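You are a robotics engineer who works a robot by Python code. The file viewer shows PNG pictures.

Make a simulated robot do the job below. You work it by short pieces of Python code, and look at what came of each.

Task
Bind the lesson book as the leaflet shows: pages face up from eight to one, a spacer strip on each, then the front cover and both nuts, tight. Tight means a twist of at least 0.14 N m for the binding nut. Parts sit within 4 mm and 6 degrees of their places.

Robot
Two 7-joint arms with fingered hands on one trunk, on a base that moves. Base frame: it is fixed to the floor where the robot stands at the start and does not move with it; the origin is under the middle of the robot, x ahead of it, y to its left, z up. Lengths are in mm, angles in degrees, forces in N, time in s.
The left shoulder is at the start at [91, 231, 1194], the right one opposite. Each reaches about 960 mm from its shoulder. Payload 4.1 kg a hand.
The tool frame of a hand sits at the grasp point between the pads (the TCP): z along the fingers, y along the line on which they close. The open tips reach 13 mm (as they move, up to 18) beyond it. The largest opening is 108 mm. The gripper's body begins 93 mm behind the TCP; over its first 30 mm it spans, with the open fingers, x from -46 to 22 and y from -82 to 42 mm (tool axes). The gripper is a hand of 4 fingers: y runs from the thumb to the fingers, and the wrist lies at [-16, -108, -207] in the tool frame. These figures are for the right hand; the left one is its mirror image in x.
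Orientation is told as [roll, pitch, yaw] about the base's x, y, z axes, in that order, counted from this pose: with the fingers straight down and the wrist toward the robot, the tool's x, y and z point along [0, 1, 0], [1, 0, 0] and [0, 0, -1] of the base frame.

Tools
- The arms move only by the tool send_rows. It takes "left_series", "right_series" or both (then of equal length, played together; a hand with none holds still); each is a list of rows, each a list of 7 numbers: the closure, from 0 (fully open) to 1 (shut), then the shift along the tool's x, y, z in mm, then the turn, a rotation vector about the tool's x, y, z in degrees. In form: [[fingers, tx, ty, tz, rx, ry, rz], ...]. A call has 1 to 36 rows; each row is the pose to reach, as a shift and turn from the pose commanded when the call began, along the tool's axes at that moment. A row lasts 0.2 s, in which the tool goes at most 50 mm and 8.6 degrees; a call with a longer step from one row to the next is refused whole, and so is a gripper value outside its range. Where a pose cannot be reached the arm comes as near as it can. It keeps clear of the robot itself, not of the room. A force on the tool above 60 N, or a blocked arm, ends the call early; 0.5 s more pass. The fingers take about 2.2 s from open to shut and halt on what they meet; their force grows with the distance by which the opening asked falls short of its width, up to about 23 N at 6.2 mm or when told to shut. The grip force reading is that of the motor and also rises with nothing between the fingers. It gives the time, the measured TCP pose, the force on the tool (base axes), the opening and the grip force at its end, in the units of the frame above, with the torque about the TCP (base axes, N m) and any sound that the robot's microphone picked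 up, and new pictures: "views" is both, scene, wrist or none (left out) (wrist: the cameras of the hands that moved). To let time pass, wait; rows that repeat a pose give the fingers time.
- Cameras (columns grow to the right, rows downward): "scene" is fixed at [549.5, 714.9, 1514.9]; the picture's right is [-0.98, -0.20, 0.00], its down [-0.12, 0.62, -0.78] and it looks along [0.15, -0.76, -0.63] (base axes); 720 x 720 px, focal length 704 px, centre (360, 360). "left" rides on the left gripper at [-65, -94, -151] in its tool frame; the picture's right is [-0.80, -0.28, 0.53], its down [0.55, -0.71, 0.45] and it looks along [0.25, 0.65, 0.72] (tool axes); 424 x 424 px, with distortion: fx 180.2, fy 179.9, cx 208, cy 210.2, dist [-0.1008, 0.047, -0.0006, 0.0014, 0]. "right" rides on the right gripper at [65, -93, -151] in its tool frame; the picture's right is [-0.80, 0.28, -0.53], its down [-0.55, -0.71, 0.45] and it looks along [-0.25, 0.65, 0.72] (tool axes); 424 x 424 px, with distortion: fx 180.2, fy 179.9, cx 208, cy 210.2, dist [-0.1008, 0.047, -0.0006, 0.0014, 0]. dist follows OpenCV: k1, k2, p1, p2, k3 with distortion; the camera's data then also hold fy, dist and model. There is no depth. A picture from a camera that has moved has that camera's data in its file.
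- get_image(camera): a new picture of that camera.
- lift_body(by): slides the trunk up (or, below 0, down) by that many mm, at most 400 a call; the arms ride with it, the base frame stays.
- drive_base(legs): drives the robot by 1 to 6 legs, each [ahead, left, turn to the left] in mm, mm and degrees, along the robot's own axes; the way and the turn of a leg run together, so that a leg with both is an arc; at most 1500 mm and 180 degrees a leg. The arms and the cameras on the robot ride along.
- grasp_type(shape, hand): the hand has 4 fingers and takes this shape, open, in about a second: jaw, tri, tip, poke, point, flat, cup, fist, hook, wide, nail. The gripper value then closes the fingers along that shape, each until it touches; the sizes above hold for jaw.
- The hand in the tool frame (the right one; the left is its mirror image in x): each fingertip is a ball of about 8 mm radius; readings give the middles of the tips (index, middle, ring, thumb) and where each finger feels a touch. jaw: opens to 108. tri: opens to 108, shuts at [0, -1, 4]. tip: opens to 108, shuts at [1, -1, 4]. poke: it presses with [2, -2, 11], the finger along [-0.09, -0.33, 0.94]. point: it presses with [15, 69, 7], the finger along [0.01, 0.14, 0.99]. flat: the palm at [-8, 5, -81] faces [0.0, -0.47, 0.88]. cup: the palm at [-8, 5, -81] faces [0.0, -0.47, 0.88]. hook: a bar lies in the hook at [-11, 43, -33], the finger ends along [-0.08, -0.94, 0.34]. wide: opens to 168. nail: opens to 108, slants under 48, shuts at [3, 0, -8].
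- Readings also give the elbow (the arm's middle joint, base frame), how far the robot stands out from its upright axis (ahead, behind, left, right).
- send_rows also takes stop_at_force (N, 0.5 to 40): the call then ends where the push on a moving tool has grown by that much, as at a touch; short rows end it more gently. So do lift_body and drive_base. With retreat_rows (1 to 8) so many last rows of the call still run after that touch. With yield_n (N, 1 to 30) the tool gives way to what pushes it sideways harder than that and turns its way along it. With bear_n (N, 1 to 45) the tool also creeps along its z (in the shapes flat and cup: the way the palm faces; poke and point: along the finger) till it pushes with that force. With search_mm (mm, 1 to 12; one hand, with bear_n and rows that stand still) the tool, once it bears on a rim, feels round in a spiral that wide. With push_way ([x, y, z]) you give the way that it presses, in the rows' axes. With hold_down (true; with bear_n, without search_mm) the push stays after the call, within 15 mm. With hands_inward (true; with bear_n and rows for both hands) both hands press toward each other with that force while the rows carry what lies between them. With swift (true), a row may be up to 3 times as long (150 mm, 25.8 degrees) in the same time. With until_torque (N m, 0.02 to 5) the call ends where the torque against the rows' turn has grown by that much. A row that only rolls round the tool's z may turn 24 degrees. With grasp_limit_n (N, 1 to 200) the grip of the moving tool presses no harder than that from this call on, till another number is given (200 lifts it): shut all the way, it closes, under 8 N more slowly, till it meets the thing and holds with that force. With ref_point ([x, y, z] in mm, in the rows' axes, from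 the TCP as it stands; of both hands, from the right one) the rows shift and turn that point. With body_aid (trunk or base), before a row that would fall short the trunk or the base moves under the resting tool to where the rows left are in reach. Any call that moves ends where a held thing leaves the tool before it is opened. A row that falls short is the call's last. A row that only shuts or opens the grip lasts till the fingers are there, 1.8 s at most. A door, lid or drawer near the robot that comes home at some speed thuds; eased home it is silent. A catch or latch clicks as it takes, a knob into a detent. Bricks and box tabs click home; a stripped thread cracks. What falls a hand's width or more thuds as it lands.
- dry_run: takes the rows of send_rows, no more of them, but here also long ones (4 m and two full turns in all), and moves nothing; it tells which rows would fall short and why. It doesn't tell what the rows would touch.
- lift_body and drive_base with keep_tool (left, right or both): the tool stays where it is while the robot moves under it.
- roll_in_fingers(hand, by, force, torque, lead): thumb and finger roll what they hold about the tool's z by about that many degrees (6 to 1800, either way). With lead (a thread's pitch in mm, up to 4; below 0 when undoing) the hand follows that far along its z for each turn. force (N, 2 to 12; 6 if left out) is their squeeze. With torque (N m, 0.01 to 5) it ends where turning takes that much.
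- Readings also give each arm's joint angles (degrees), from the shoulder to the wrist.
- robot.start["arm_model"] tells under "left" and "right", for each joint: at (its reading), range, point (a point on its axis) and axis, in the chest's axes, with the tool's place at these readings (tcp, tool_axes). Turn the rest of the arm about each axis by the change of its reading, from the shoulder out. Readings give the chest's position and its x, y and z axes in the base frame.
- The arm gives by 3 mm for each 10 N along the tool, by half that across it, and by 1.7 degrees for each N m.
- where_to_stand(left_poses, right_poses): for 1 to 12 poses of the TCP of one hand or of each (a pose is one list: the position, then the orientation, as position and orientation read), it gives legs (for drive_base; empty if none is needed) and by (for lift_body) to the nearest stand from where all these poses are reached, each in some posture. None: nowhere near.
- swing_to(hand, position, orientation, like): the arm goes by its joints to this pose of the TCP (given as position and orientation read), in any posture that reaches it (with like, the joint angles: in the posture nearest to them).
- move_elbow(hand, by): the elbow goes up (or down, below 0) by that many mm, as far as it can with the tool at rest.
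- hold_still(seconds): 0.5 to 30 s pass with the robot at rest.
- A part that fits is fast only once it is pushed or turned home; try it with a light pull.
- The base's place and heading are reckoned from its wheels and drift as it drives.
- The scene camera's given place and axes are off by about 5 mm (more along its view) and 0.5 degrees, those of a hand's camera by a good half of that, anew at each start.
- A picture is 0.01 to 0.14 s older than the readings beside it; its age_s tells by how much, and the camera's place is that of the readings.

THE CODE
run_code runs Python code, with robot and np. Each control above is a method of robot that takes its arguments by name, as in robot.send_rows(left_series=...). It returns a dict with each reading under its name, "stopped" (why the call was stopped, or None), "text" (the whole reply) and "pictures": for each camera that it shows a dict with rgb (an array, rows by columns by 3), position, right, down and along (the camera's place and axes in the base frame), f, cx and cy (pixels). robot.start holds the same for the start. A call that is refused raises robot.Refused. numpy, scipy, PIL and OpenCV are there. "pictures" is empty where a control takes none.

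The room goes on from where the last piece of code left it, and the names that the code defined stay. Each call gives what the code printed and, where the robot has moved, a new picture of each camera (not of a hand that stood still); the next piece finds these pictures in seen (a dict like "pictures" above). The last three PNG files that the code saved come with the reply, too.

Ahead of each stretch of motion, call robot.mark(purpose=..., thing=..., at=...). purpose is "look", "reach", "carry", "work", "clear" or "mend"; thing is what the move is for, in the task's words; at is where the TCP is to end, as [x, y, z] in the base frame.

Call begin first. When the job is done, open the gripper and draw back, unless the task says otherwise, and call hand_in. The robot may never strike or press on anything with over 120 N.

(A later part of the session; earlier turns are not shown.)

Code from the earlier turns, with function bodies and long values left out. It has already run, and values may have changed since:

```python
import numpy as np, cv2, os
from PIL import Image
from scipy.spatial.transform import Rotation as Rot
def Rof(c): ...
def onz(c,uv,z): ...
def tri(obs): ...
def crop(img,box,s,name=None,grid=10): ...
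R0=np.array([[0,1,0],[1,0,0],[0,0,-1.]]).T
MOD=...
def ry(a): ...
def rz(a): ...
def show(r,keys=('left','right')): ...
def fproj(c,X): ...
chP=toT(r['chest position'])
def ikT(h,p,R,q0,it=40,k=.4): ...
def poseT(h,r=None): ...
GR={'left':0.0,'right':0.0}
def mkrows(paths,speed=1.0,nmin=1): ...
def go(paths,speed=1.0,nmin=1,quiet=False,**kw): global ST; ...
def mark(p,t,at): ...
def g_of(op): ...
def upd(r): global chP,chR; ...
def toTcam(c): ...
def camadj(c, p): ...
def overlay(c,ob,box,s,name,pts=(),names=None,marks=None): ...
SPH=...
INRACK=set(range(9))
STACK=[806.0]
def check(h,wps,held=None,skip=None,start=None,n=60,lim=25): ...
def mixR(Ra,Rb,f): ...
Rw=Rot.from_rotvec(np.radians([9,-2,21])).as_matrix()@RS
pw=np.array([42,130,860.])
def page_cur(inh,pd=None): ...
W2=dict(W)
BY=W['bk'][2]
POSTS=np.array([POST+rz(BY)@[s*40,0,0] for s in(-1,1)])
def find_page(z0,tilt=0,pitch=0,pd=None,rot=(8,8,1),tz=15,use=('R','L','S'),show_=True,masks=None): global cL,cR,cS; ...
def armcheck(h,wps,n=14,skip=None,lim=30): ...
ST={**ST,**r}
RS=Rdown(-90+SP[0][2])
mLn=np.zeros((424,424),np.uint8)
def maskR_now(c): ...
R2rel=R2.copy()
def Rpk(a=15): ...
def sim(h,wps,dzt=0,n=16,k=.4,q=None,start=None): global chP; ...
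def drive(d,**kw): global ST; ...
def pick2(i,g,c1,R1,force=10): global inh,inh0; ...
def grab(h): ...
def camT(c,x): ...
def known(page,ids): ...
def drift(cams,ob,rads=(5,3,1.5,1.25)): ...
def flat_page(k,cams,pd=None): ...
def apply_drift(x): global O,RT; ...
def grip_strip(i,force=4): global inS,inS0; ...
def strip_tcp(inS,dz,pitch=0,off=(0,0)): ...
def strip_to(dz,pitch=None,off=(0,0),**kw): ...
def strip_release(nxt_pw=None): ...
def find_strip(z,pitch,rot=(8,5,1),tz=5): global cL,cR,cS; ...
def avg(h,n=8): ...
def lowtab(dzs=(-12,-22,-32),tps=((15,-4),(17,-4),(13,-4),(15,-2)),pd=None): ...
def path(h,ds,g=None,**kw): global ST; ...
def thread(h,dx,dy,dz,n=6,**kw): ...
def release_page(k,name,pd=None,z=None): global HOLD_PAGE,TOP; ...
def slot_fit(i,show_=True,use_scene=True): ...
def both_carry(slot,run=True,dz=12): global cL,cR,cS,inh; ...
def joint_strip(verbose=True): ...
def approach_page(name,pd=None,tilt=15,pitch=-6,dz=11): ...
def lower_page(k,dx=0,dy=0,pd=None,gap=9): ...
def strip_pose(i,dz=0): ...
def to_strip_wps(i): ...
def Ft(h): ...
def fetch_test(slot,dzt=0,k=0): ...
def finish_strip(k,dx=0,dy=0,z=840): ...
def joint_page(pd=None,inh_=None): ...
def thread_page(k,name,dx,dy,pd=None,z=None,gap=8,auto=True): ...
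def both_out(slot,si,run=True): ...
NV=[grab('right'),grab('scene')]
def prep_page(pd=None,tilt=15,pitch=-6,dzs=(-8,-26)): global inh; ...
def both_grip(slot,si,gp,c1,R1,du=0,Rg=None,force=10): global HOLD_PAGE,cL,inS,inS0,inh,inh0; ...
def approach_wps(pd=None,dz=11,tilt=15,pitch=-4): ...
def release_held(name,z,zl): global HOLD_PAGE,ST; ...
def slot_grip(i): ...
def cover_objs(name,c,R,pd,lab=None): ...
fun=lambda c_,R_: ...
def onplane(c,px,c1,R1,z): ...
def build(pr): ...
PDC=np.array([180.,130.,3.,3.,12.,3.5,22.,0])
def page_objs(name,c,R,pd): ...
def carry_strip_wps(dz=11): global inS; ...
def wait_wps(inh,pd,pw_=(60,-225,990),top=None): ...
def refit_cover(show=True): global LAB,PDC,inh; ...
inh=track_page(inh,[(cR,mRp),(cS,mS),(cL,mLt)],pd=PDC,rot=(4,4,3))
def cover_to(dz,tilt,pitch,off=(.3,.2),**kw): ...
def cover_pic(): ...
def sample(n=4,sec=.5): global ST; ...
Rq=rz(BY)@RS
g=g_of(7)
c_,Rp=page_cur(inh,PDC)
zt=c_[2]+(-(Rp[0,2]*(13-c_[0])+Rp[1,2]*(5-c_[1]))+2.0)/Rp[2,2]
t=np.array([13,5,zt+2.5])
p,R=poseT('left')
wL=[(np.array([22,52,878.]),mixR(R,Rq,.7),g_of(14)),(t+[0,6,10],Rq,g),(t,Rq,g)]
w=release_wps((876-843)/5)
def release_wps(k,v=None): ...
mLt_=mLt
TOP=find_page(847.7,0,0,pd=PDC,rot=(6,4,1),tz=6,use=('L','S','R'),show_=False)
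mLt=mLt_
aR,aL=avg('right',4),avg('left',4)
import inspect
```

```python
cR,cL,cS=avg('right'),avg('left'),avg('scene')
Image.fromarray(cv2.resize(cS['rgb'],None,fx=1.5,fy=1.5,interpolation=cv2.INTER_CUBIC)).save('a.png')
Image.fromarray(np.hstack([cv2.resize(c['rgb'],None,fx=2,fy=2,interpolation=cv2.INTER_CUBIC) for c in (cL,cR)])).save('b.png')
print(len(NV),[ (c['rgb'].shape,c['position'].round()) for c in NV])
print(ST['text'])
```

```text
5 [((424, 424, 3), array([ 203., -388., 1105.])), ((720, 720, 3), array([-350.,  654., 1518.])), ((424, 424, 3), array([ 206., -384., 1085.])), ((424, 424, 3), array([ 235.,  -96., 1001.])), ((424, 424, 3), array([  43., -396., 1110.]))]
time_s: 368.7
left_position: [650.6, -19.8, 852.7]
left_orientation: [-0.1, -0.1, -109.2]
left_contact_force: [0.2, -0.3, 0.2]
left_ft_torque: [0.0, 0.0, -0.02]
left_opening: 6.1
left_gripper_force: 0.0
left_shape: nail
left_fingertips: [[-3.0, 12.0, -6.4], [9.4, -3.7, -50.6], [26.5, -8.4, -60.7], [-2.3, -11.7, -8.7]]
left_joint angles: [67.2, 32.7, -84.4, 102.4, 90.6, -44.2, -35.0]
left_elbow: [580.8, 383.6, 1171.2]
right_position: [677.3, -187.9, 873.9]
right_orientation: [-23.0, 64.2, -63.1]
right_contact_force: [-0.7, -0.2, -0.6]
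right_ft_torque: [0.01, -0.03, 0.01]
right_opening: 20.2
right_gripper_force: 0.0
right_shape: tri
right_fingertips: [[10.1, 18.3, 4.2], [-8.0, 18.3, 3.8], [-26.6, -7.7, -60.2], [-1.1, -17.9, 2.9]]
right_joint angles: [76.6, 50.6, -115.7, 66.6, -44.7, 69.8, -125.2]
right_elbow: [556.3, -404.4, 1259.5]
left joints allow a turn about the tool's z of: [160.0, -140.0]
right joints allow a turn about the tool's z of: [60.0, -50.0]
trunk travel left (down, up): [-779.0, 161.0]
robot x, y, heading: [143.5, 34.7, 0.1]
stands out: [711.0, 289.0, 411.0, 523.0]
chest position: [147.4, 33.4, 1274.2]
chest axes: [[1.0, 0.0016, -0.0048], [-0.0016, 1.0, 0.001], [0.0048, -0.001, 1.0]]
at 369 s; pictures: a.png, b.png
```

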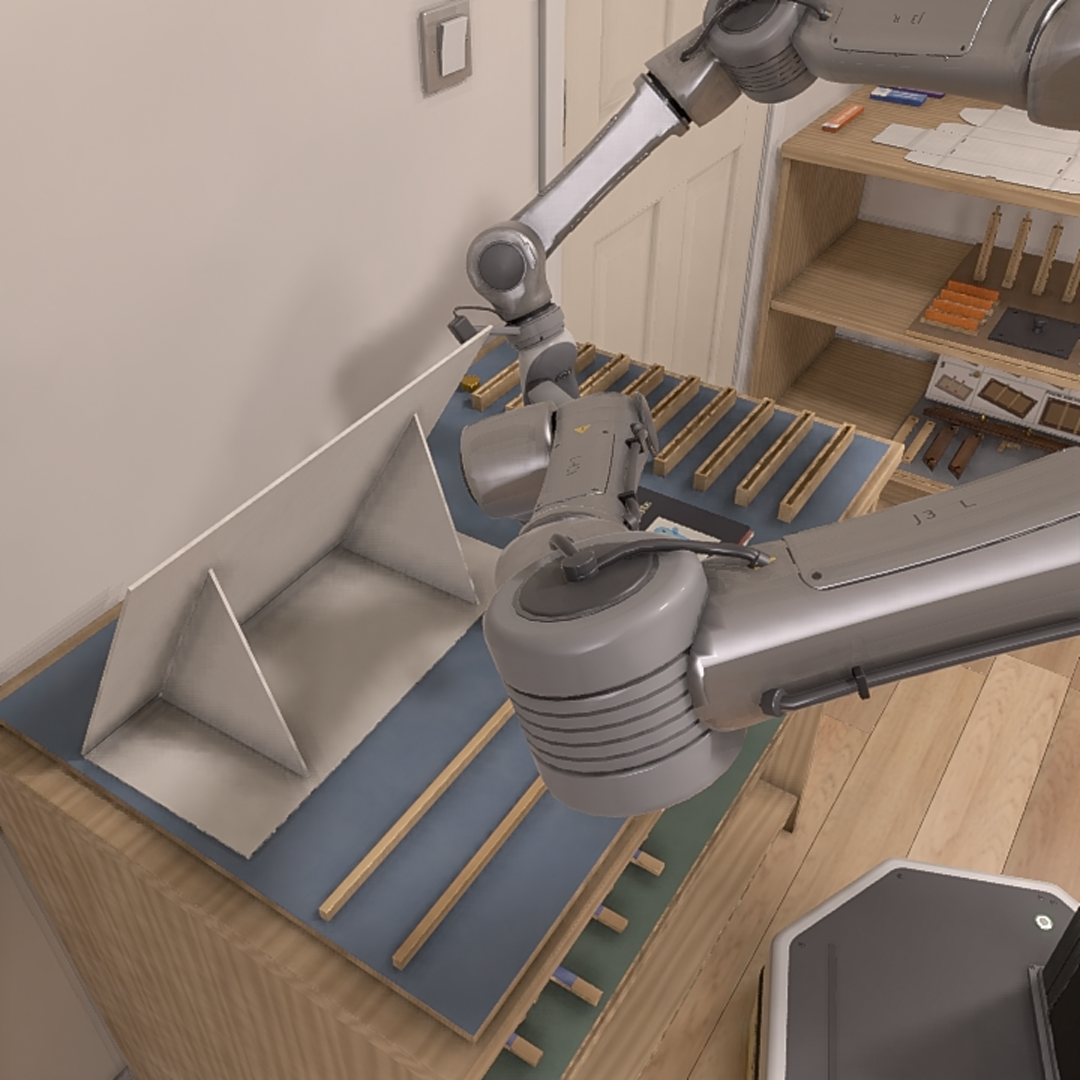

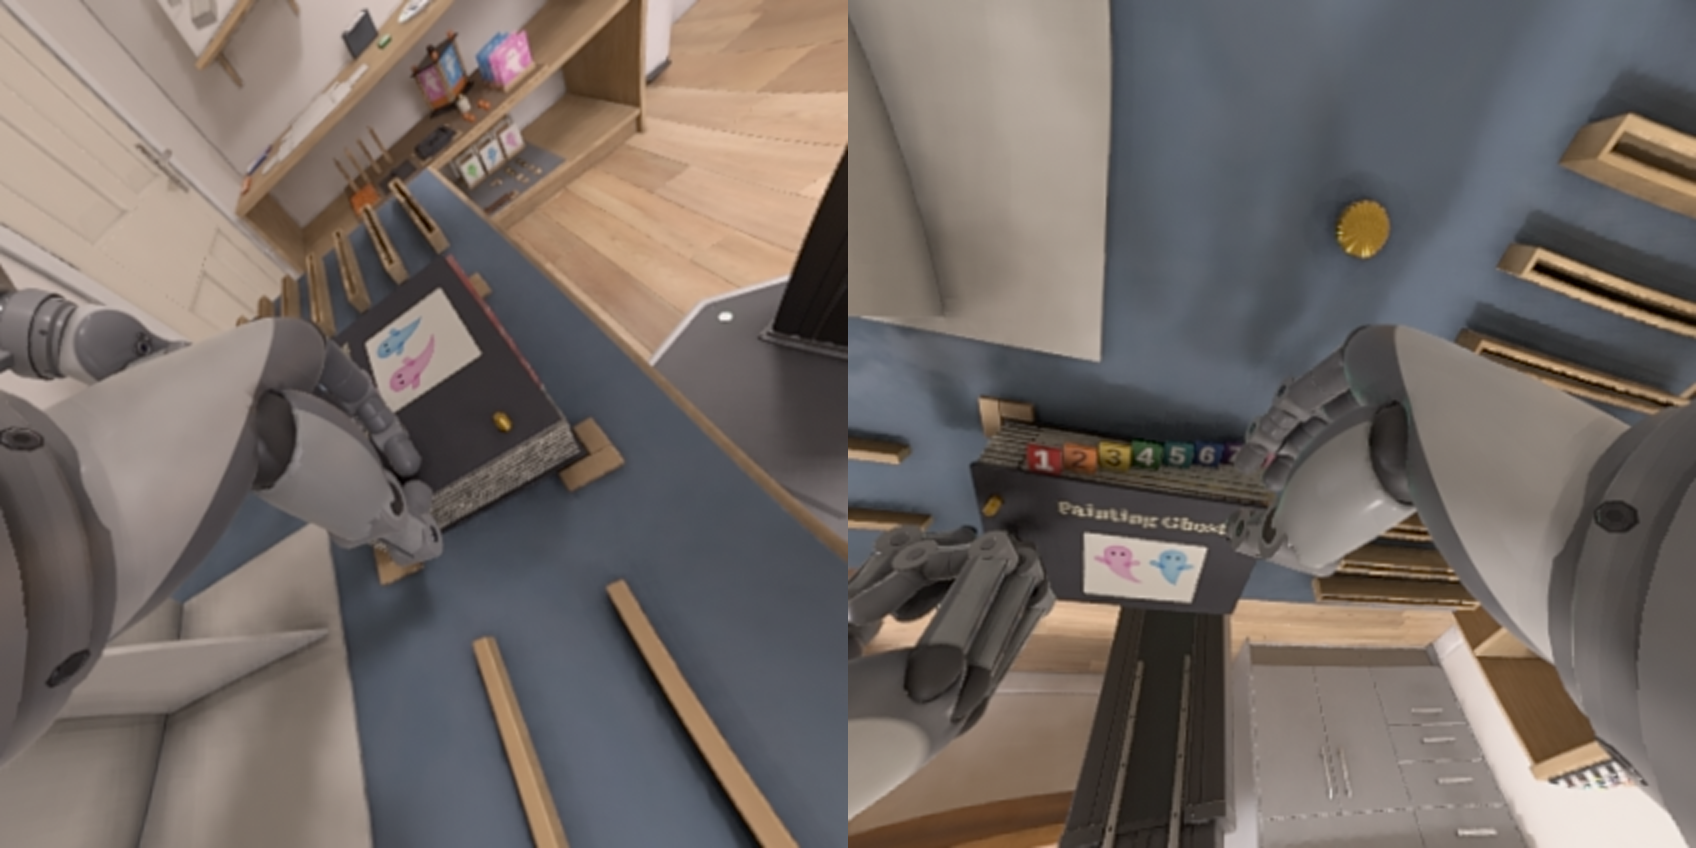

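```python
cR=avg('right',16); cS=avg('scene',12)
N1=np.array([230,-165,809.]); N2=np.array([391,-293,809.])
tiles=[]
for N in (N1,N2):
    row=[]
    for c in NV+[cR,cS]:
        px=fproj(c,N[None])[0]; x,y=np.round(px).astype(int); H,W=c['rgb'].shape[:2]
        if 20<x<W-20 and 20<y<H-20:
            im=crop(c['rgb'],(x-20,y-20,x+20,y+20),6,grid=0)
        else: im=np.zeros((240,240,3),np.uint8)
        row.append(im); print(px.round(1),end=' ')
    print()
    tiles.append(np.hstack(row))
Image.fromarray(np.vstack(tiles)).save('a.png')
crop(cR['rgb'],(232,90,284,142),16,'b.png',grid=5)
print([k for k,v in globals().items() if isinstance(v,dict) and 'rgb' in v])
```

```text
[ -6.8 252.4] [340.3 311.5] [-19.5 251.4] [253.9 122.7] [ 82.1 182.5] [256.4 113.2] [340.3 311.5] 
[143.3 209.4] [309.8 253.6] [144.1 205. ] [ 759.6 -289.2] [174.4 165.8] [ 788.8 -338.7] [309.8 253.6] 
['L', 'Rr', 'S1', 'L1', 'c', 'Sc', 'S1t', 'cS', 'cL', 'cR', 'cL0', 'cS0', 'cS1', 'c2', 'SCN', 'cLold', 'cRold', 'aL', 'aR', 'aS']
at 369 s; pictures: a.png, b.png
```

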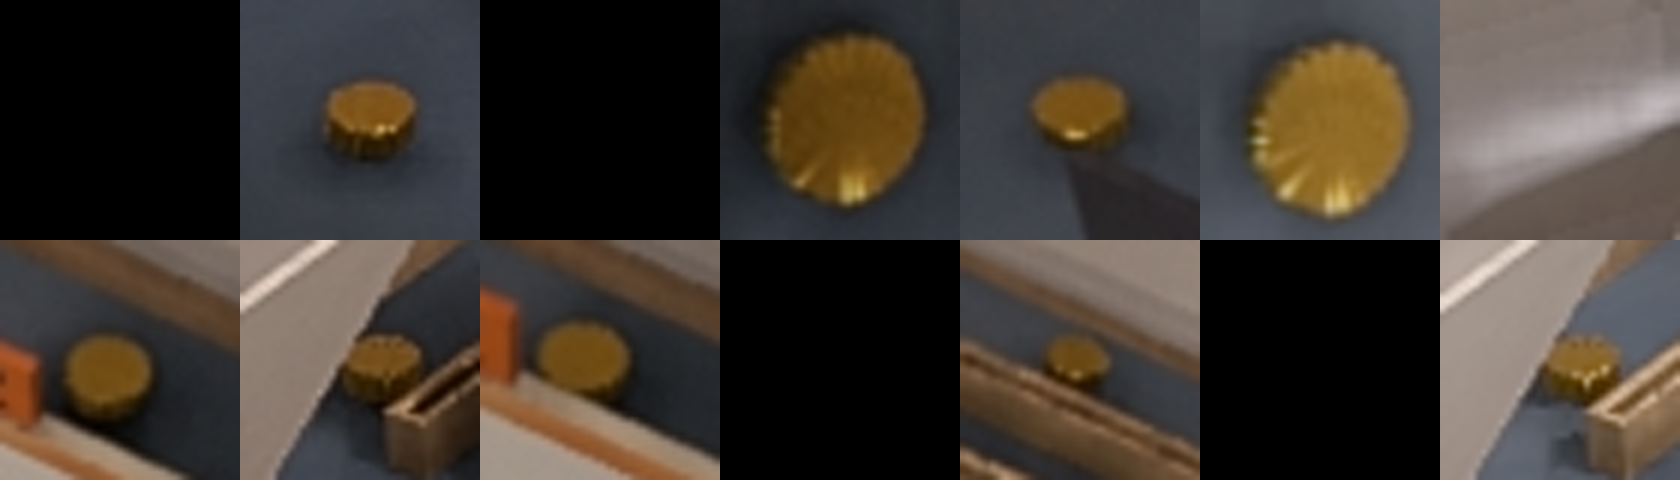

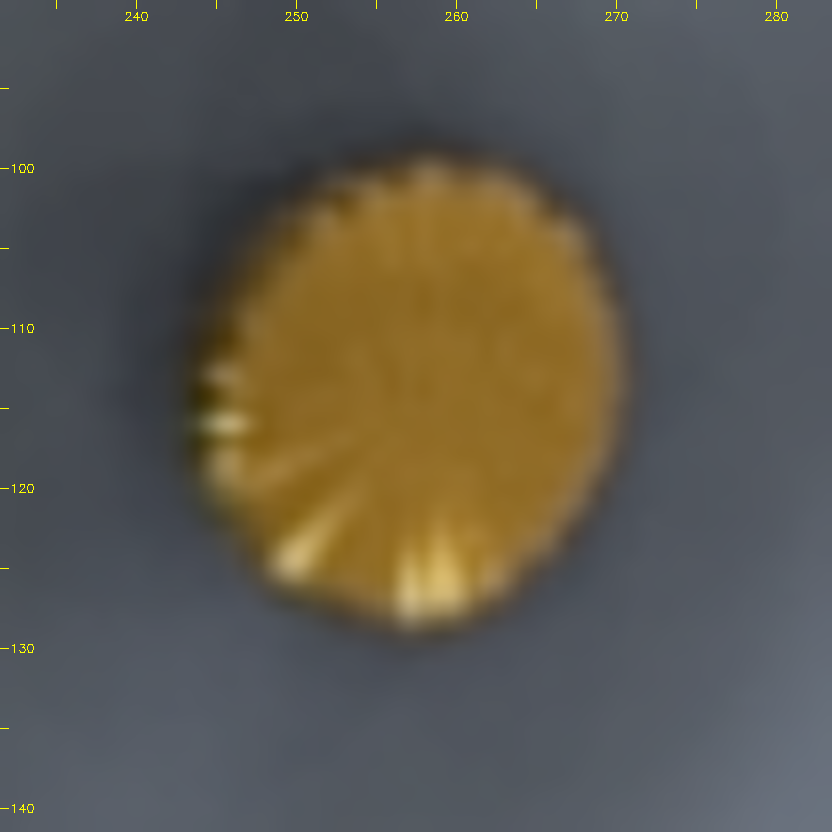

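```python
from scipy.optimize import least_squares
from scipy.spatial import ConvexHull
from scipy.ndimage import map_coordinates
def nutpts(p,r,h,R=np.eye(3),n=48):
    a=np.linspace(0,2*np.pi,n,endpoint=False); c=np.c_[r*np.cos(a),r*np.sin(a),0*a]
    return p+c@R.T, p+(c+[0,0,h])@R.T     # p = middle of the underside
def nutov(c,p,r,h,R=np.eye(3),w=20,s=10,ctr=None):
    px=fproj(c,(p+R[:,2]*h/2)[None])[0] if ctr is None else ctr; x,y=np.round(px).astype(int)
    im=crop(c['rgb'],(x-w,y-w,x+w,y+w),s,grid=0)
    for X,col in zip(nutpts(p,r,h,R,24),[(255,0,0),(0,255,0)]):
        for q in fproj(c,X): cv2.circle(im,tuple(np.round((q-[x-w,y-w]+.5)*s).astype(int).tolist()),1,col,-1)
    return im
# top-face centres read off the tiles
def tp(c,N,tile,i,j): 
    px=np.round(fproj(c,N[None])[0]); return px-20+(np.array(tile)-[240*j,240*i])/6-.5
V=NV+[cR,cS]
o1=[(V[1],tp(V[1],N1,(371,107),0,1)),(V[3],tp(V[3],N1,(848,122),0,3)),(V[4],tp(V[4],N1,(1080,106),0,4)),(V[5],np.array([258.2,114.0]))]
o2=[(V[0],tp(V[0],N2,(108,372),1,0)),(V[1],tp(V[1],N2,(383,360),1,1)),(V[2],tp(V[2],N2,(584,357),1,2)),(V[4],tp(V[4],N2,(1077,358),1,4)),(V[6],tp(V[6],N2,(1581,362),1,6))]
X1,e1=tri(o1);X2,e2=tri(o2);print(X1,e1);print(X2,e2)
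for c,px in o1: print(onz(c,px,816))
for c,px in o2: print(onz(c,px,816))
Image.fromarray(np.vstack([np.hstack([nutov(c,np.r_[onz(c,px,816)[:2],804],11,12) for c,px in o1]),np.hstack([nutov(c,np.r_[onz(c,px,816)[:2],804],11,12) for c,px in o2[:4]])])).save('a.png')
```

```text
[ 229.6 -164.9  814.4] [array([-1. , -0.3]), array([0.5, 0.9]), array([-0.2,  0.5]), array([-0.2,  0.1])]
[ 382.9 -291.   814.2] [array([-0.3, -0.2]), array([-0.9, -0.6]), array([0.1, 1.9]), array([-0.4,  0.4]), array([-0.6, -0.9])]
[ 226.4 -163.3  816. ]
[ 230.3 -163.5  816. ]
[ 229.8 -165.5  816. ]
[ 229.7 -164.5  816. ]
[ 381.7 -292.3  816. ]
[ 378.3 -287.8  816. ]
[ 385.3 -289.5  816. ]
[ 382.8 -291.7  816. ]
[ 378.  -286.4  816. ]
at 369 s; pictures: a.png
```

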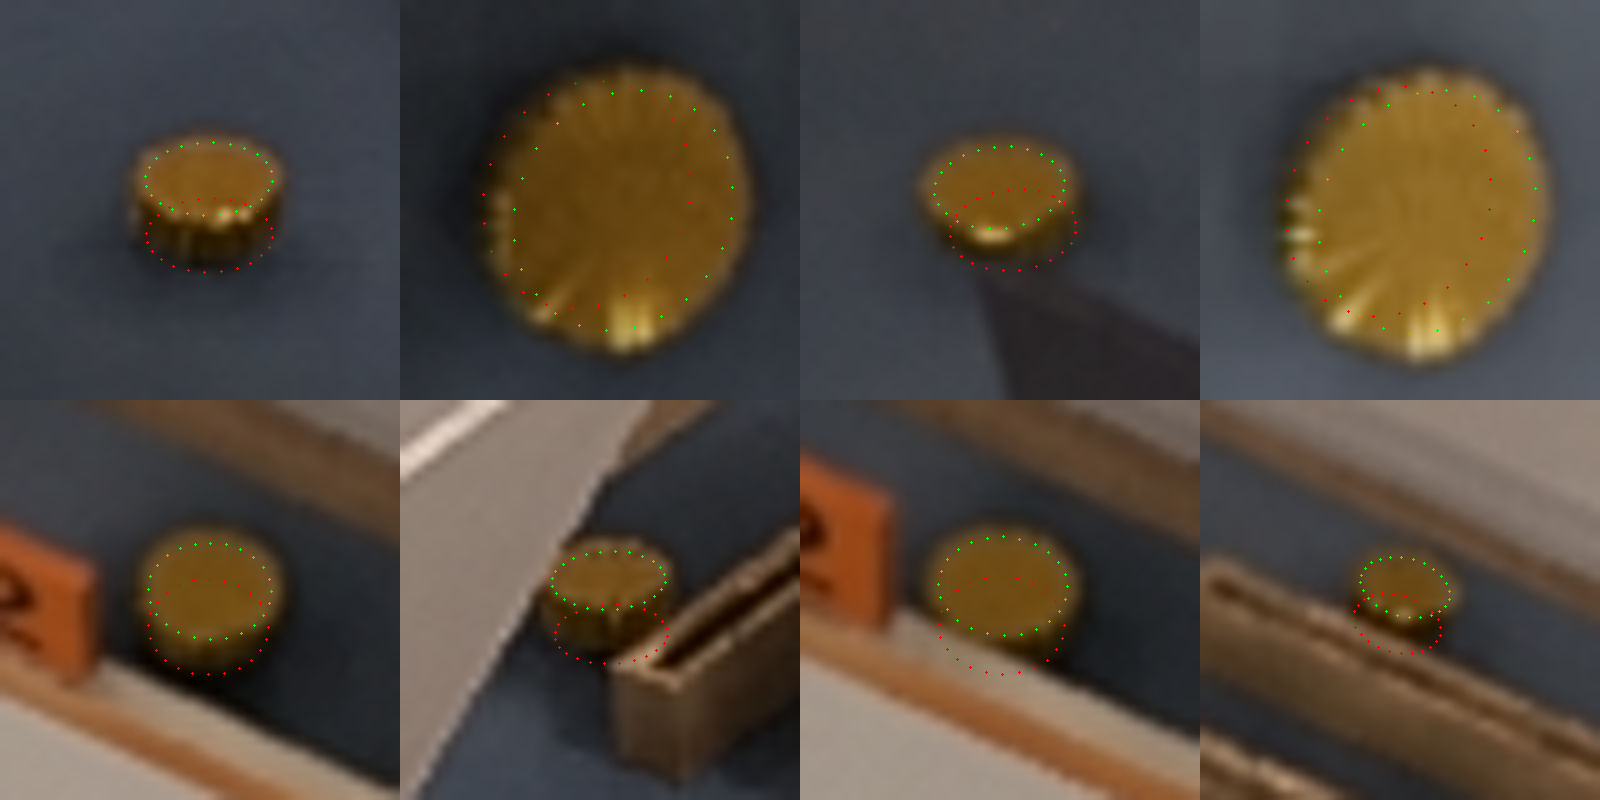

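```python
print(SPH); print(pw,Rw); print(RS, R0)
for k in ['L','Rr','L1','cL0','cLold','cRold']: print(k, globals()[k]['position'].round(), globals()[k]['along'].round(2))
Image.fromarray(np.vstack([np.hstack([globals()[k]['rgb'] for k in ks]) for ks in (['L','Rr','L1'],['cL0','cLold','cRold'])])).save('a.png')
```

```text
[[   7.    5.    4.    9.]
 [  -7.    5.    4.    9.]
 [   9.   18.  -18.   11.]
 [  -9.   18.  -18.   11.]
 [   9.   31.  -45.   13.]
 [  -9.   31.  -45.   13.]
 [   8.   26.  -95.   19.]
 [ -28.   26.  -95.   19.]
 [ -12.    5. -105.   33.]
 [ -14.  -30. -130.   36.]
 [   0.  -10.    3.    9.]
 [  -3.  -22.  -20.   11.]
 [  -8.  -35.  -45.   14.]
 [ -12.  -38.  -85.   22.]
 [ -27.   25.  -42.   11.]
 [ -27.    0.  -42.   11.]
 [  65.  -93. -151.   28.]
 [  30.  -85. -160.   25.]
 [ -16.  -70. -158.   42.]
 [ -16. -108. -207.   50.]]
[ 42. 130. 860.] [[ 0.9  0.4  0. ]
 [ 0.4 -0.9  0.2]
 [ 0.1 -0.1 -1. ]]
[[ 1.  0.  0.]
 [ 0. -1.  0.]
 [ 0.  0. -1.]] [[ 0.  1.  0.]
 [ 1.  0.  0.]
 [ 0.  0. -1.]]
L [ 583. -196. 1255.] [ 0.7  0.2 -0.7]
Rr [ 293. -345. 1212.] [ 0.7 -0.2 -0.7]
L1 [ 580. -196. 1251.] [ 0.7  0.2 -0.7]
cL0 [ -55.  173. 1019.] [ 0.5 -0.4 -0.8]
cLold [ -55.  174. 1015.] [ 0.5 -0.4 -0.8]
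cRold [193. -78. 989.] [-0.5 -0.2 -0.8]
at 369 s; pictures: a.png
```

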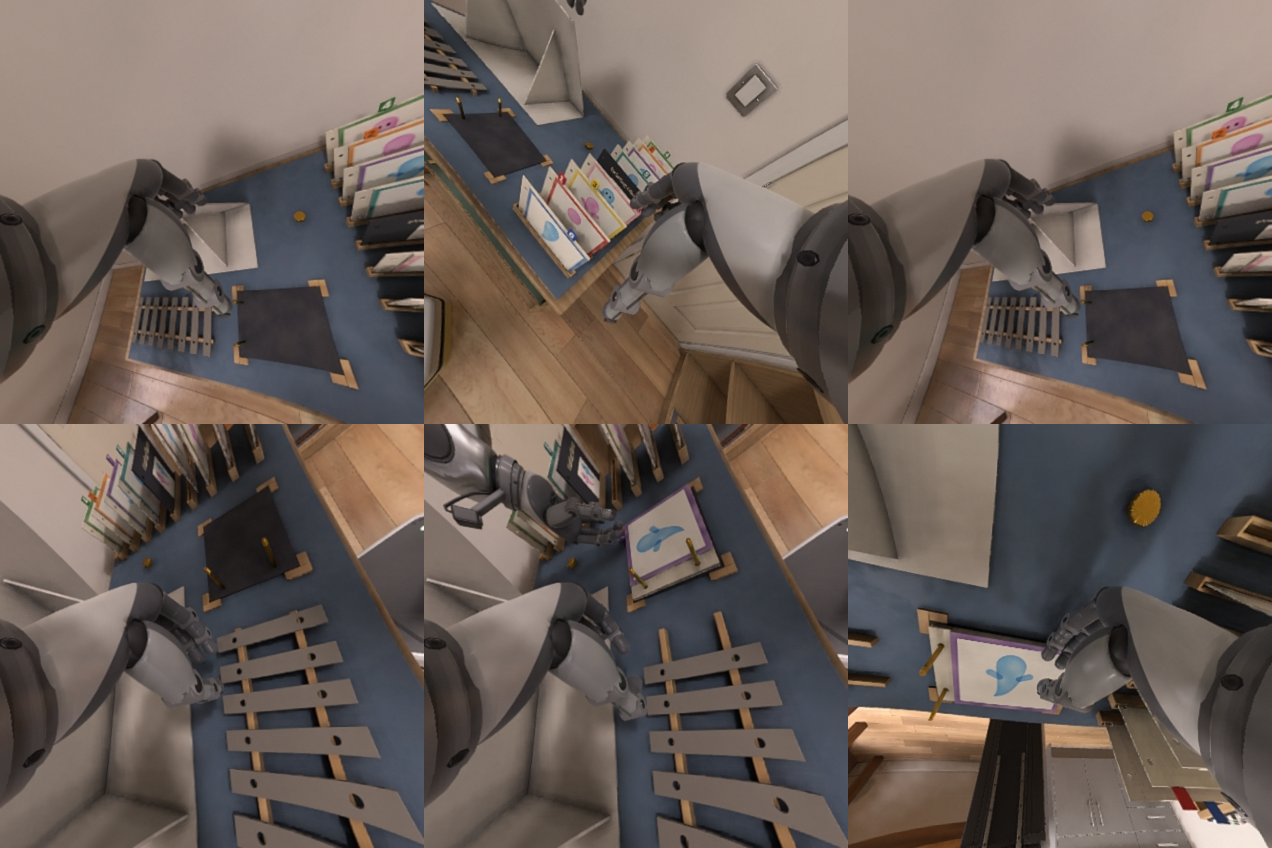

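```python
def Rn(phi,lean=0):
    f=np.radians(phi); y=np.array([np.sin(f),np.cos(f),0]); z=np.array([0,0,-1.]); return np.c_[np.cross(y,z),y,z]@ry(lean)
N1=np.array([229.7,-164.8,804.]); N2=np.array([383,-291,804.])
print(POSTS, INRACK)
for phi in (0,25,50):
    print('phi',phi)
    w=[([175,-155,885],mixR(poseT('right')[1],Rn(phi),.5),.4),(N1+[0,0,55],Rn(phi),.0),(N1+[0,0,2],Rn(phi),.6),(N1+[0,0,60],Rn(phi),.6),([120,-90,890],Rn(phi),.6),([38,0,870],Rn(phi),.6)]
    sim('right',w,n=10)
```

```text
[[-42.   -1.3 859.5]
 [ 38.    0.1 859.5]] set()
phi 0
[ 121. -145.  880.] [  75.   51. -110.   65.  -52.   69. -137.] 0.0 35 {}
[ 149. -150.  884.] [  74.   54. -102.   67.  -61.   64. -154.] 0.0 18 {}
[ 174. -155.  885.] [  69.   57.  -92.   69.  -69.   59. -172.] 6.3 0 {}
[ 201. -160.  881.] [  55.   56.  -66.   68.  -82.   61. -172.] 127.3 0 {}
[ 223. -164.  869.] [  46.   52.  -49.   63.  -83.   61. -172.] 289.2 0 {}
[ 230. -165.  853.] [  41.   46.  -36.   55.  -84.   66. -172.] 424.7 0 {}
[ 230. -165.  818.] [  40.   41.  -32.   49.  -88.   67. -172.] 451.4 0 {}
[ 230. -165.  852.] [  40.   42.  -30.   52.  -89.   68. -172.] 437.0 0 {}
[130. -98. 890.] [  36.   49.  -37.   85.  -95.   62. -172.] 282.4 0 {}
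[ 38.   0. 870.] [  55.   50.  -73.   98. -101.   39. -172.] 117.8 0 {}
phi 25
[ 122. -145.  880.] [  76.   52. -110.   66.  -53.   68. -133.] 0.0 37 {}
[ 153. -151.  884.] [  76.   55. -105.   70.  -64.   60. -145.] 0.0 27 {}
[ 180. -156.  885.] [  73.   59.  -98.   75.  -73.   51. -158.] 0.0 14 {}
[ 208. -161.  877.] [  66.   62.  -88.   77.  -80.   43. -172.] 22.7 0 {}
[ 228. -165.  864.] [  49.   62.  -65.   76.  -85.   39. -172.] 161.8 0 {}
[ 230. -165.  841.] [  40.   57.  -52.   74.  -88.   41. -172.] 226.8 0 {}
[ 230. -165.  811.] [  37.   54.  -49.   70.  -89.   41. -172.] 247.0 0 {}
[ 224. -161.  872.] [  40.   59.  -49.   78.  -91.   44. -172.] 201.1 0 {}
[121. -91. 890.] [  57.   64.  -75.  101. -109.   34. -170.] 0.0 2 {}
[ 38.   0. 870.] [  60.   51.  -76.  108. -132.   46. -142.] 0.0 30 {}
phi 50
[ 124. -146.  881.] [  77.   52. -111.   68.  -54.   66. -130.] 0.0 36 {}
[ 157. -152.  885.] [  78.   56. -107.   73.  -67.   58. -135.] 0.0 37 {}
[ 187. -157.  884.] [  78.   60. -104.   79.  -81.   47. -139.] 0.0 33 {}
[ 217. -163.  873.] [  76.   63. -103.   83.  -95.   33. -143.] 0.0 29 {}
[ 230. -165.  857.] [  73.   65. -102.   87. -116.   21. -138.] 0.0 34 {}
[ 230. -165.  830.] [  71.   62. -102.   84. -119.   20. -136.] 0.0 36 {}
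[ 230. -165.  807.] [  69.   60. -102.   82. -121.   18. -134.] 0.0 38 {}
[ 207. -151.  878.] [  75.   66. -100.   94. -122.   26. -130.] 0.0 42 {}
[114. -84. 890.] [  71.   61.  -90.  111. -138.   46. -110.] 0.0 26 {}
[ 38.   0. 870.] [  69.   46.  -87.  114. -146.   62. -100.] 0.0 18 {}
at 369 s; pictures: none, as the robot has not moved
```

```python
for phi in (42,62,80):
    print('phi',phi)
    w=[([175,-155,885],mixR(poseT('right')[1],Rn(phi),.5),.4),(N1+[0,0,55],Rn(phi),.0),(N1+[0,0,2],Rn(phi),.6),(N1+[0,0,60],Rn(phi),.6),([120,-90,890],Rn(phi),.6),([38,0,870],Rn(phi),.6)]
    sim('right',w,n=8)
rng=np.random.default_rng(0)
def sols(h,p,R,dz=0,n=24):
    global chP
    c0=chP.copy(); chP=chP+[0,0,dz]; lo,hi=MOD[h]['rng'].T; out=[]
    for i in range(n):
        q,e,mg=ikT(h,p,R,lo+(hi-lo)*(.15+.7*rng.random(7)),it=70,k=1.)
        if e<.5 and all(np.abs(q-o[1]).max()>30 for o in out): out.append((mg,q))
    chP=c0
    for mg,q in sorted(out,key=lambda o:-o[0])[:4]: print('   ',round(mg),q.round())
for phi,lean in ((0,10),(20,12),(30,15)):
  for dz in (0,-120):
    R=ry(-lean)@Rn(phi); print(phi,lean,dz,R[:,2].round(2)); sols('right',N2+[0,0,2],R,dz,n=10)
```

```text
phi 42
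[ 129. -147.  882.] [  77.   53. -111.   68.  -56.   65. -132.] 0.0 36 {}
[ 168. -154.  885.] [  78.   57. -106.   75.  -71.   53. -142.] 0.0 30 {}
[ 205. -160.  878.] [  75.   62. -102.   80.  -84.   38. -153.] 0.0 19 {}
[ 230. -165.  860.] [  69.   65.  -99.   84.  -95.   19. -167.] 0.0 5 {}
[ 230. -165.  826.] [  67.   63. -101.   80.  -95.   14. -168.] 0.0 4 {}
[ 230. -165.  827.] [  68.   63. -103.   80.  -94.   13. -168.] 0.0 4 {}
[ 140. -106.  889.] [  73.   65.  -94.  104. -129.   33. -127.] 0.0 35 {}
[ 38.   0. 870.] [  68.   48.  -86.  113. -144.   55. -109.] 0.0 20 {}
phi 62
[ 132. -147.  882.] [  78.   53. -112.   69.  -57.   64. -128.] 0.0 35 {}
[ 173. -155.  885.] [  81.   57. -109.   77.  -75.   51. -130.] 0.0 38 {}
[ 213. -162.  875.] [  81.   60. -109.   84.  -98.   36. -125.] 0.0 38 {}
[ 230. -165.  854.] [  76.   62. -105.   91. -132.   30. -109.] 0.0 32 {}
[ 230. -165.  819.] [  71.   60. -101.   88. -136.   30. -109.] 0.0 28 {}
[ 230. -165.  846.] [  73.   63. -100.   90. -132.   31. -112.] 0.0 32 {}
[ 132. -100.  890.] [  74.   61.  -93.  110. -140.   53.  -98.] 0.0 24 {}
[ 38.   0. 870.] [  72.   43.  -90.  114. -146.   71.  -86.] 0.0 18 {}
phi 80
[ 134. -147.  882.] [  79.   53. -113.   70.  -57.   63. -124.] 0.0 34 {}
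[ 177. -155.  885.] [  84.   57. -113.   79.  -78.   51. -117.] 0.0 34 {}
[ 219. -163.  871.] [  86.   57. -115.   87. -109.   40. -100.] 0.0 32 {}
[ 230. -165.  847.] [  81.   57. -110.   93. -137.   43.  -83.] 0.0 27 {}
[ 230. -165.  815.] [  76.   55. -107.   90. -141.   43.  -83.] 0.0 23 {}
[ 230. -165.  860.] [  79.   60. -105.   94. -136.   45.  -87.] 0.0 28 {}
[127. -96. 890.] [  81.   54. -100.  111. -140.   65.  -75.] 0.0 24 {}
[ 38.   0. 870.] [  80.   36.  -98.  111. -140.   79.  -64.] 0.0 24 {}
0 10 0 [ 0.2  0.  -1. ]
0 10 -120 [ 0.2  0.  -1. ]
    35 [  66.   59. -101.   37.  -16.   57.   70.]
    31 [ 46.  41.  -5.  55.  72. -84. -76.]
    25 [  75.   23.  101.   32.  -39.  -90. -116.]
    25 [ 50.  47. -21.  27. -89.  76.  80.]
20 12 0 [ 0.2  0.  -1. ]
    54 [ 45.  54. -53.  56. 105. -38. -63.]
    47 [ 37.  30.   7.  53.  55. -68. -70.]
    37 [ 55.  15.  67.  42.   4. -78. -97.]
    31 [ 46.  51. -69.  33. -36.  41.  81.]
20 12 -120 [ 0.2  0.  -1. ]
    61 [ 51.  66. -56.  73. 103. -41. -47.]
    48 [ 50.  63. -62.  50. -51.  44. 100.]
    47 [ 36.  46. -10.  72.  70. -68. -50.]
    23 [ 79.  13. 124.  69. 136.  86.  47.]
30 15 0 [ 0.3  0.  -1. ]
    54 [ 52.  60. -77.  66. 110. -16. -46.]
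    49 [ 49.  58. -87.  51.  -8.  20.  75.]
    43 [  57.   60. -104.   59.   27.   14.   50.]
    42 [ 42.  55. -66.  44. -38.  27.  90.]
30 15 -120 [ 0.3  0.  -1. ]
    64 [ 32.  54. -23.  80.  70. -51. -31.]
    55 [ 44.  64. -53.  57. -64.  35. 115.]
    42 [  33.   37.   15.   57. -122.   68.  113.]
    38 [ 33.  29.  14.  77.  45. -77. -49.]
at 369 s; pictures: none, as the robot has not moved
```

```python
def solsb(h,p,R,dz,seeds):
    global chP
    c0=chP.copy(); chP=chP+[0,0,dz]; out=[]
    for s in seeds:
        q,e,mg=ikT(h,p,R,np.array(s,float),it=70,k=1.)
        if e<.5 and q[4]+q[6]<-150 and all(np.abs(q-o[1]).max()>15 for o in out): out.append((mg,q))
    chP=c0
    return [(round(mg),q.round().astype(int).tolist()) for mg,q in sorted(out,key=lambda o:-o[0])[:2]]
seeds=[[57,60,-104,59,-153,-14,-130],[70,55,-125,59,-130,-14,-140],[70,55,-125,70,-130,20,-140],[60,65,-110,70,-140,20,-150],[80,40,-135,50,-110,-20,-160]]
for phi,lean in ((5,8),(15,10),(25,12),(25,20)):
  for dz in (0,-100,-200):
    R=ry(-lean)@Rn(phi); print(phi,lean,dz,solsb('right',N2+[0,0,2],R,dz,seeds))
```

```text
5 8 0 []
5 8 -100 [(5, [83, 47, -141, 33, -159, -57, -107])]
5 8 -200 [(0, [97, 52, -147, 44, -160, -57, -104])]
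15 10 0 [(4, [71, 43, -130, 26, -160, -47, -106])]
15 10 -100 [(0, [88, 49, -147, 44, -149, -45, -109])]
15 10 -200 []
25 12 0 [(8, [75, 46, -139, 37, -143, -36, -111])]
25 12 -100 [(0, [90, 52, -147, 52, -142, -34, -110])]
25 12 -200 []
25 20 0 [(20, [73, 52, -127, 46, -142, -26, -127])]
25 20 -100 [(10, [89, 59, -137, 60, -141, -24, -124])]
25 20 -200 []
at 369 s; pictures: none, as the robot has not moved
```

```python
PH=62
wR=[([165,-153,888],mixR(poseT('right')[1],Rn(PH),.5),.4),(N1+[-1,0,62],Rn(PH),.0)]
pL=np.array([25,138,846.])
wL=[([14,35,872],mixR(poseT('left')[1],Rw,.2),GR['left']),(pL,Rw,GR['left'])]
check('right',wR); check('left',wL); sim('left',wL,n=4)
print(robot.dry_run(**mkrows({'right':wR,'left':wL}))['text'])
```

```text
clear: {('hand', 'board'): (18.2, np.float64(0.32), 16)}
clear: {('hand', 'stack'): (-10.3, np.float64(0.0), 1), ('hand', 'postF'): (5.9, np.float64(0.03), 1)}
[ 14.  26. 869.] [ 68.  35. -84. 105.  89. -45. -31.] 0.0 39 {}
[ 16.  64. 871.] [ 67.  40. -84. 107.  84. -44. -25.] 0.0 37 {}
[ 20. 103. 864.] [ 66.  43. -85. 108.  78. -44. -19.] 0.0 36 {}
[ 25. 138. 846.] [ 64.  44. -85. 106.  74. -44. -16.] 0.0 38 {}
every row is in reach
left fingertips at the last pose, as now bent (base frame): [[707.0, 87.0, 851.0], [716.0, 96.0, 898.0], [733.0, 98.0, 908.0], [708.0, 110.0, 857.0]]
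right fingertips at the last pose, as now bent (base frame): [[805.0, -245.0, 862.0], [807.0, -263.0, 862.0], [785.0, -284.0, 926.0], [771.0, -260.0, 863.0]]
at 369 s; pictures: scene
```

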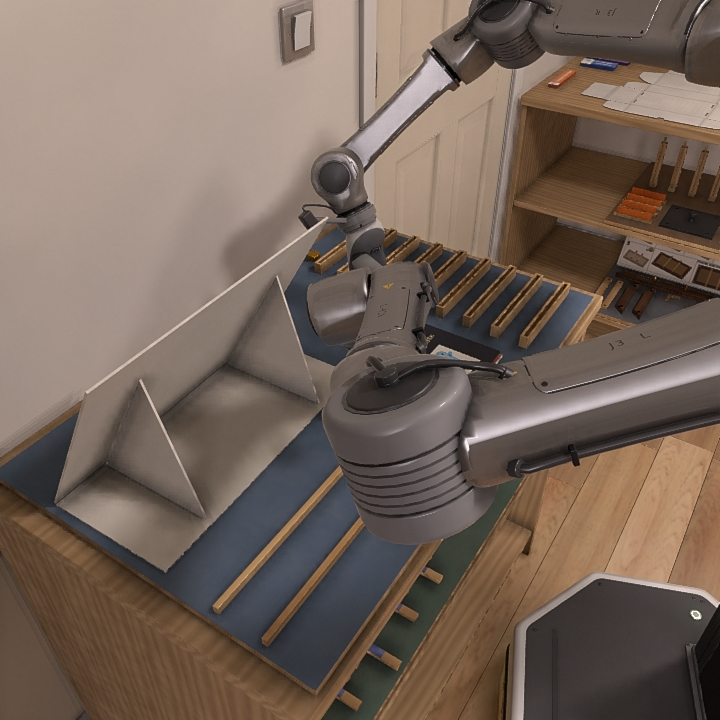

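```python
wR=[([160,-166,888],mixR(poseT('right')[1],Rn(PH),.5),.45),(N1+[-1,0,62],Rn(PH),.0)]
check('right',wR)
mark('reach','binding nut 1',N1+[0,0,2])
r=go({'right':wR,'left':wL})
r=robot.grasp_type(shape='nail',hand='right'); ST={**ST,**r}; GR['right']=0.; upd(r); show(r); print(r['right_fingertips'])
```

```text
clear: {('hand', 'board'): (24.7, np.float64(0.0), 16)}
t 372.5 stopped: None
right T [ 229.5 -164.2  866.5] ori [0.0, 0.0, 6.6] F [0.2, -0.2, 0.3] M [-0.01, -0.01, -0.03] open 105.7 gf 0.0 q [85.7, 60.7, -115.9, 93.6, -134.4, 27.7, -99.1]
left T [ 24.4 136.9 846.1] ori [3.7, 8.7, -90.1] F [-0.3, 0.6, 0.0] M [0.04, 0.03, -0.02] open 6.1 gf 0.0 q [65.7, 44.9, -87.4, 107.0, 73.7, -42.6, -15.0]
t 373.4 stopped: None
left T [ 24.5 137.1 846. ] ori [3.7, 8.7, -90.1] F [0.1, 0.1, -0.2] M [-0.01, 0.01, 0.02] open 6.1 gf 0.1 q [65.7, 44.9, -87.4, 107.0, 73.7, -42.6, -15.0]
right T [ 229.6 -164.1  866.6] ori [0.0, 0.0, 6.6] F [-0.5, 0.2, 0.2] M [0.03, 0.0, 0.01] open 103.9 gf 0.0 q [85.7, 60.7, -115.9, 93.6, -134.4, 27.7, -99.1]
[[-0.1, 59.2, 4.3], [-9.1, -3.6, -48.7], [-26.6, -7.7, -60.2], [-6.7, -60.5, 1.9]]
at 373 s; pictures: scene, right, left
```

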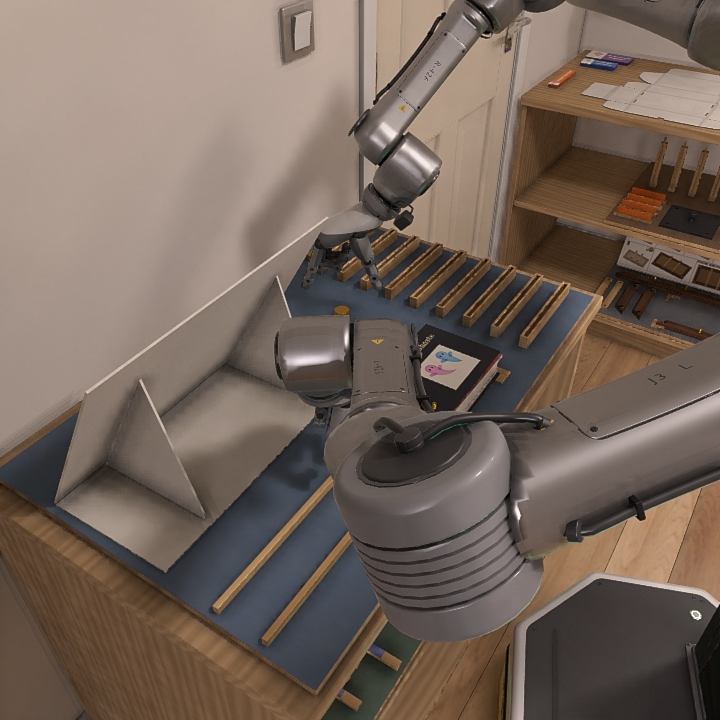

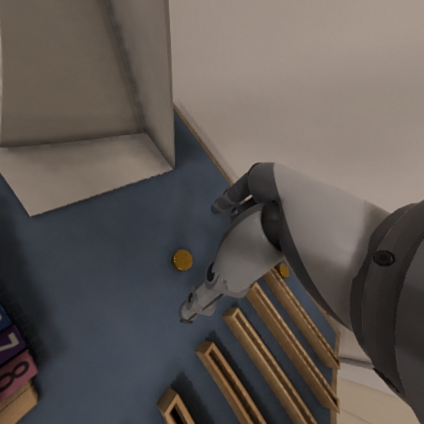

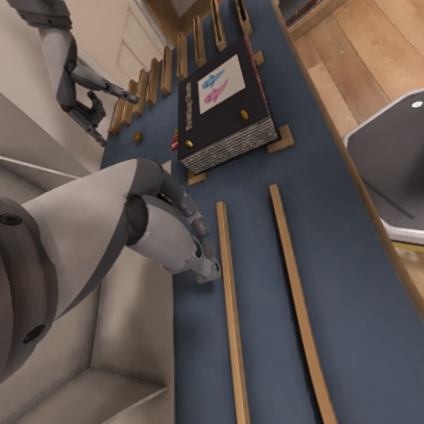

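```python
import matplotlib.path as mpth
def brass(rgb):
    f=rgb.astype(float); return cv2.GaussianBlur((f[...,0]-f[...,2])/(f[...,0]+f[...,2]+25),(0,0),.5)
def hullsd(P,Q):
    H=ConvexHull(P); return (Q@H.equations[:,:2].T+H.equations[:,2]).max(1)
def nutfit(cams,p0,free=(0,1),r=13.,h=10.,R=np.eye(3),masks=None,band=2.5,freer=False):
    p0=np.array(p0,float); D=[]
    x=np.zeros(len(free)+(2 if freer else 0))
    def un(x):
        p=p0.copy(); p[list(free)]+=x[:len(free)]; return (p,r+x[-2],h+x[-1]) if freer else (p,r,h)
    for it in range(3):
        D=[]
        for k,c in enumerate(cams):
            P=fproj(c,np.vstack(nutpts(*un(x),R))); a=np.floor(P.min(0)-6).astype(int); b=np.ceil(P.max(0)+6).astype(int)
            Q=np.stack(np.meshgrid(np.arange(a[0],b[0]),np.arange(a[1],b[1])),-1).reshape(-1,2); sd=hullsd(P,Q); B=brass(c['rgb'])[Q[:,1],Q[:,0]]
            ok=np.ones(len(Q),bool) if masks is None or masks[k] is None else masks[k](Q)
            hi=np.median(B[(sd<-1.5)&ok]); lo=np.median(B[(sd>2)&(sd<5)&ok]); m=(np.abs(sd)<band)&ok
            D.append((c,Q[m],np.clip((B[m]-lo)/(hi-lo),-.1,1.1)))
        def res(x): return np.concatenate([1/(1+np.exp(np.clip(hullsd(fproj(c,np.vstack(nutpts(*un(x),R))),Q)/.5,-30,30)))-y for c,Q,y in D])
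        s=least_squares(res,x,loss='soft_l1',f_scale=.2,diff_step=None,x_scale=1.); x=s.x
    return un(x),float(np.sqrt(np.mean(s.fun**2)))
cR1=avg('right',10); cS1_=avg('scene',8)
print(nutfit([cR1],N1),nutfit([cR1],N1,freer=True)); print(nutfit([V[5]],N1,freer=True),nutfit([V[3]],N1,freer=True)); print(nutfit([V[5],cR1,V[3],V[4]],N1,freer=True))
(p,_,_),_=nutfit([cR1],N1)
Image.fromarray(np.hstack([nutov(cR1,p,13,10),nutov(V[5],p,13,10),nutov(cS1_,p,13,10)])).save('a.png')
Image.fromarray(cv2.resize(cR1['rgb'],None,fx=2.5,fy=2.5,interpolation=cv2.INTER_CUBIC)).save('b.png')
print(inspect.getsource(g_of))
```

```text
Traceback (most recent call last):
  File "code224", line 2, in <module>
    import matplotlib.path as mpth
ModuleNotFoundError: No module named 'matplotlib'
at 373 s; pictures: none, as the robot has not moved
```

```python
def brass(rgb):
    f=rgb.astype(float); return cv2.GaussianBlur((f[...,0]-f[...,2])/(f[...,0]+f[...,2]+25),(0,0),.5)
def hullsd(P,Q):
    H=ConvexHull(P); return (Q@H.equations[:,:2].T+H.equations[:,2]).max(1)
def nutfit(cams,p0,free=(0,1),r=13.,h=10.,R=np.eye(3),masks=None,band=2.5,freer=False):
    p0=np.array(p0,float); D=[]
    x=np.zeros(len(free)+(2 if freer else 0))
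    def un(x):
        p=p0.copy(); p[list(free)]+=x[:len(free)]; return (p,r+x[-2],h+x[-1]) if freer else (p,r,h)
    for it in range(3):
        D=[]
        for k,c in enumerate(cams):
            P=fproj(c,np.vstack(nutpts(*un(x),R))); a=np.floor(P.min(0)-6).astype(int); b=np.ceil(P.max(0)+6).astype(int)
            Q=np.stack(np.meshgrid(np.arange(a[0],b[0]),np.arange(a[1],b[1])),-1).reshape(-1,2); sd=hullsd(P,Q); B=brass(c['rgb'])[Q[:,1],Q[:,0]]
            ok=np.ones(len(Q),bool) if masks is None or masks[k] is None else masks[k](Q)
            hi=np.median(B[(sd<-1.5)&ok]); lo=np.median(B[(sd>2)&(sd<5)&ok]); m=(np.abs(sd)<band)&ok
            D.append((c,Q[m],np.clip((B[m]-lo)/(hi-lo),-.1,1.1)))
        def res(x): return np.concatenate([1/(1+np.exp(np.clip(hullsd(fproj(c,np.vstack(nutpts(*un(x),R))),Q)/.5,-30,30)))-y for c,Q,y in D])
        def jac(x): f0=res(x); return np.array([(res(x+.05*e)-f0)/.05 for e in np.eye(len(x))]).T
        s=least_squares(res,x,jac,loss='soft_l1',f_scale=.2); x=s.x
    return un(x),round(float(np.sqrt(np.mean(s.fun**2))),3)
np.set_printoptions(precision=2,suppress=True)
cR1=avg('right',10); cS1_=avg('scene',8)
print(nutfit([cR1],N1),nutfit([cR1],N1,freer=True)); print(nutfit([V[5]],N1,freer=True),nutfit([V[3]],N1,freer=True)); print(nutfit([V[5],cR1,V[3],V[4]],N1,freer=True))
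(p,_,_),_=nutfit([cR1],N1)
Image.fromarray(np.hstack([nutov(cR1,p,13,10),nutov(V[5],p,13,10),nutov(cS1_,p,13,10)])).save('a.png')
Image.fromarray(cv2.resize(cR1['rgb'],None,fx=2.5,fy=2.5,interpolation=cv2.INTER_CUBIC)).save('b.png')
print([round(g_of(o),3) for o in (20,26,36,48)])
```

```text
Traceback (most recent call last):
  File "code225", line 24, in <module>
    cR1=avg('right',10); cS1_=avg('scene',8)
  File "code124", line 9, in avg
    cs=[grab(h) for _ in range(n)]; c=dict(cs[0]); c['rgb']=np.clip(255*(np.mean([x['rgb'] for x in cs],0)/255.)**.75,0,255).astype(np.uint8); return c
        ~~~~^^^
  File "code113", line 3, in grab
    g=robot.get_image(camera=h); c=cal(h,toTcam(g['pictures'][h]))
                                   ~~~^^^^^^^^^^^^^^^^^^^^^^^^^^^^
  File "code25", line 10, in cal
    def cal(h,c): return camadj(c,W['heL' if h=='left' else 'heR' if h=='right' else 'sc'])
                                  ~^^^^^^^^^^^^^^^^^^^^^^^^^^^^^^^^^^^^^^^^^^^^^^^^^^^^^^^
TypeError: 'int' object is not subscriptable
at 373 s; pictures: none, as the robot has not moved
```

```python
import gc
cands=[o for o in gc.get_objects() if isinstance(o,dict) and 'heL' in o]
print(len(cands))
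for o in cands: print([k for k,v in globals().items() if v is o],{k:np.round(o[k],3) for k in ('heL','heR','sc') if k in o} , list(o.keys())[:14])
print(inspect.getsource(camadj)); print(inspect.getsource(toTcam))
import re
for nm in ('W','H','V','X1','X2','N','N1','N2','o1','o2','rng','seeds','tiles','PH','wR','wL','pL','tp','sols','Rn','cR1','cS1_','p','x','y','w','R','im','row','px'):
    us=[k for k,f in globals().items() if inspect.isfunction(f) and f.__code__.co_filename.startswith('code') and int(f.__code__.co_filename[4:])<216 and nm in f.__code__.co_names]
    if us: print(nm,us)
```

```text
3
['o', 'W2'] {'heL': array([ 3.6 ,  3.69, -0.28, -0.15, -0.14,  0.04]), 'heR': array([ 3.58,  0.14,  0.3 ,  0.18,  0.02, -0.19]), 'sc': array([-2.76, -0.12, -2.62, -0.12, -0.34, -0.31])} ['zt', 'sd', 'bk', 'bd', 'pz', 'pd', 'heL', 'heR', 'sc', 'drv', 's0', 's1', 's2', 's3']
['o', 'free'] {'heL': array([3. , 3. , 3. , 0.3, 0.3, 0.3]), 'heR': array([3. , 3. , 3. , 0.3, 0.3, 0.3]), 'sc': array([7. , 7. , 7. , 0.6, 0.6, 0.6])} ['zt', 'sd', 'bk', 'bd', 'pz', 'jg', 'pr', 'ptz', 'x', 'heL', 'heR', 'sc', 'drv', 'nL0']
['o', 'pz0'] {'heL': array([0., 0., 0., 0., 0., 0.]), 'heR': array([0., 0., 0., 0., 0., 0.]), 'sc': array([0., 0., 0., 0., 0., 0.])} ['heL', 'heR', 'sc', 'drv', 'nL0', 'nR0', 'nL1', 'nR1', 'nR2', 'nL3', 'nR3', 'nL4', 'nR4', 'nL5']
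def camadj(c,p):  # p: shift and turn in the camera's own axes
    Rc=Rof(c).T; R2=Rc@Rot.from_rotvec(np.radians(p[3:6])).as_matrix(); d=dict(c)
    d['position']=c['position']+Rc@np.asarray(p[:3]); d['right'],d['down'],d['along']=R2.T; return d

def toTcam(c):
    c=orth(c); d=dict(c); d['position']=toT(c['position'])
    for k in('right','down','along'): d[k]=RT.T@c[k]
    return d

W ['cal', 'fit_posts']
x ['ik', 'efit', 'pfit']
at 373 s; pictures: none, as the robot has not moved
```

```python
print({k:np.round(v,2) for k,v in W2.items() if k in('zt','pz','pd','bk','bd')})
old={'right':{'right_position':[677.3,-187.9,873.9],'right_orientation':[-23.0,64.2,-63.1]},'left':{'left_position':[650.6,-19.8,852.7],'left_orientation':[-.1,-.1,-109.2]}}
for h,cold in (('right',V[5]),('left',cL)):
    raw=toTcam(robot.get_image(camera=h)['pictures'][h]); p1,R1=poseT(h); p0,R0_=poseT(h,old[h])
    Q=R0_@R1.T; pos=p0+Q@(raw['position']-p1); Rc=Q@Rof(raw).T
    print(h,Rc.T@(cold['position']-pos),np.degrees(Rot.from_matrix(Rc.T@Rof(cold).T).as_rotvec()))
raw=toTcam(robot.get_image(camera='scene')['pictures']['scene'])
```

```text
{'zt': array([803.5]), 'bk': array([-1.55, -0.71,  0.57]), 'bd': array([185. , 135. ,   2.3,  13.7]), 'pz': array([0.]), 'pd': array([180.  , 130.  ,   4.95,   1.95,  12.  ,   3.55,  23.9 ,   8.05])}
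right [1.77 0.46 0.66] [ 0.09  0.24 -0.02]
left [ 3.82  4.09 -0.03] [-0.17  0.24  0.36]
at 373 s; pictures: none, as the robot has not moved
```

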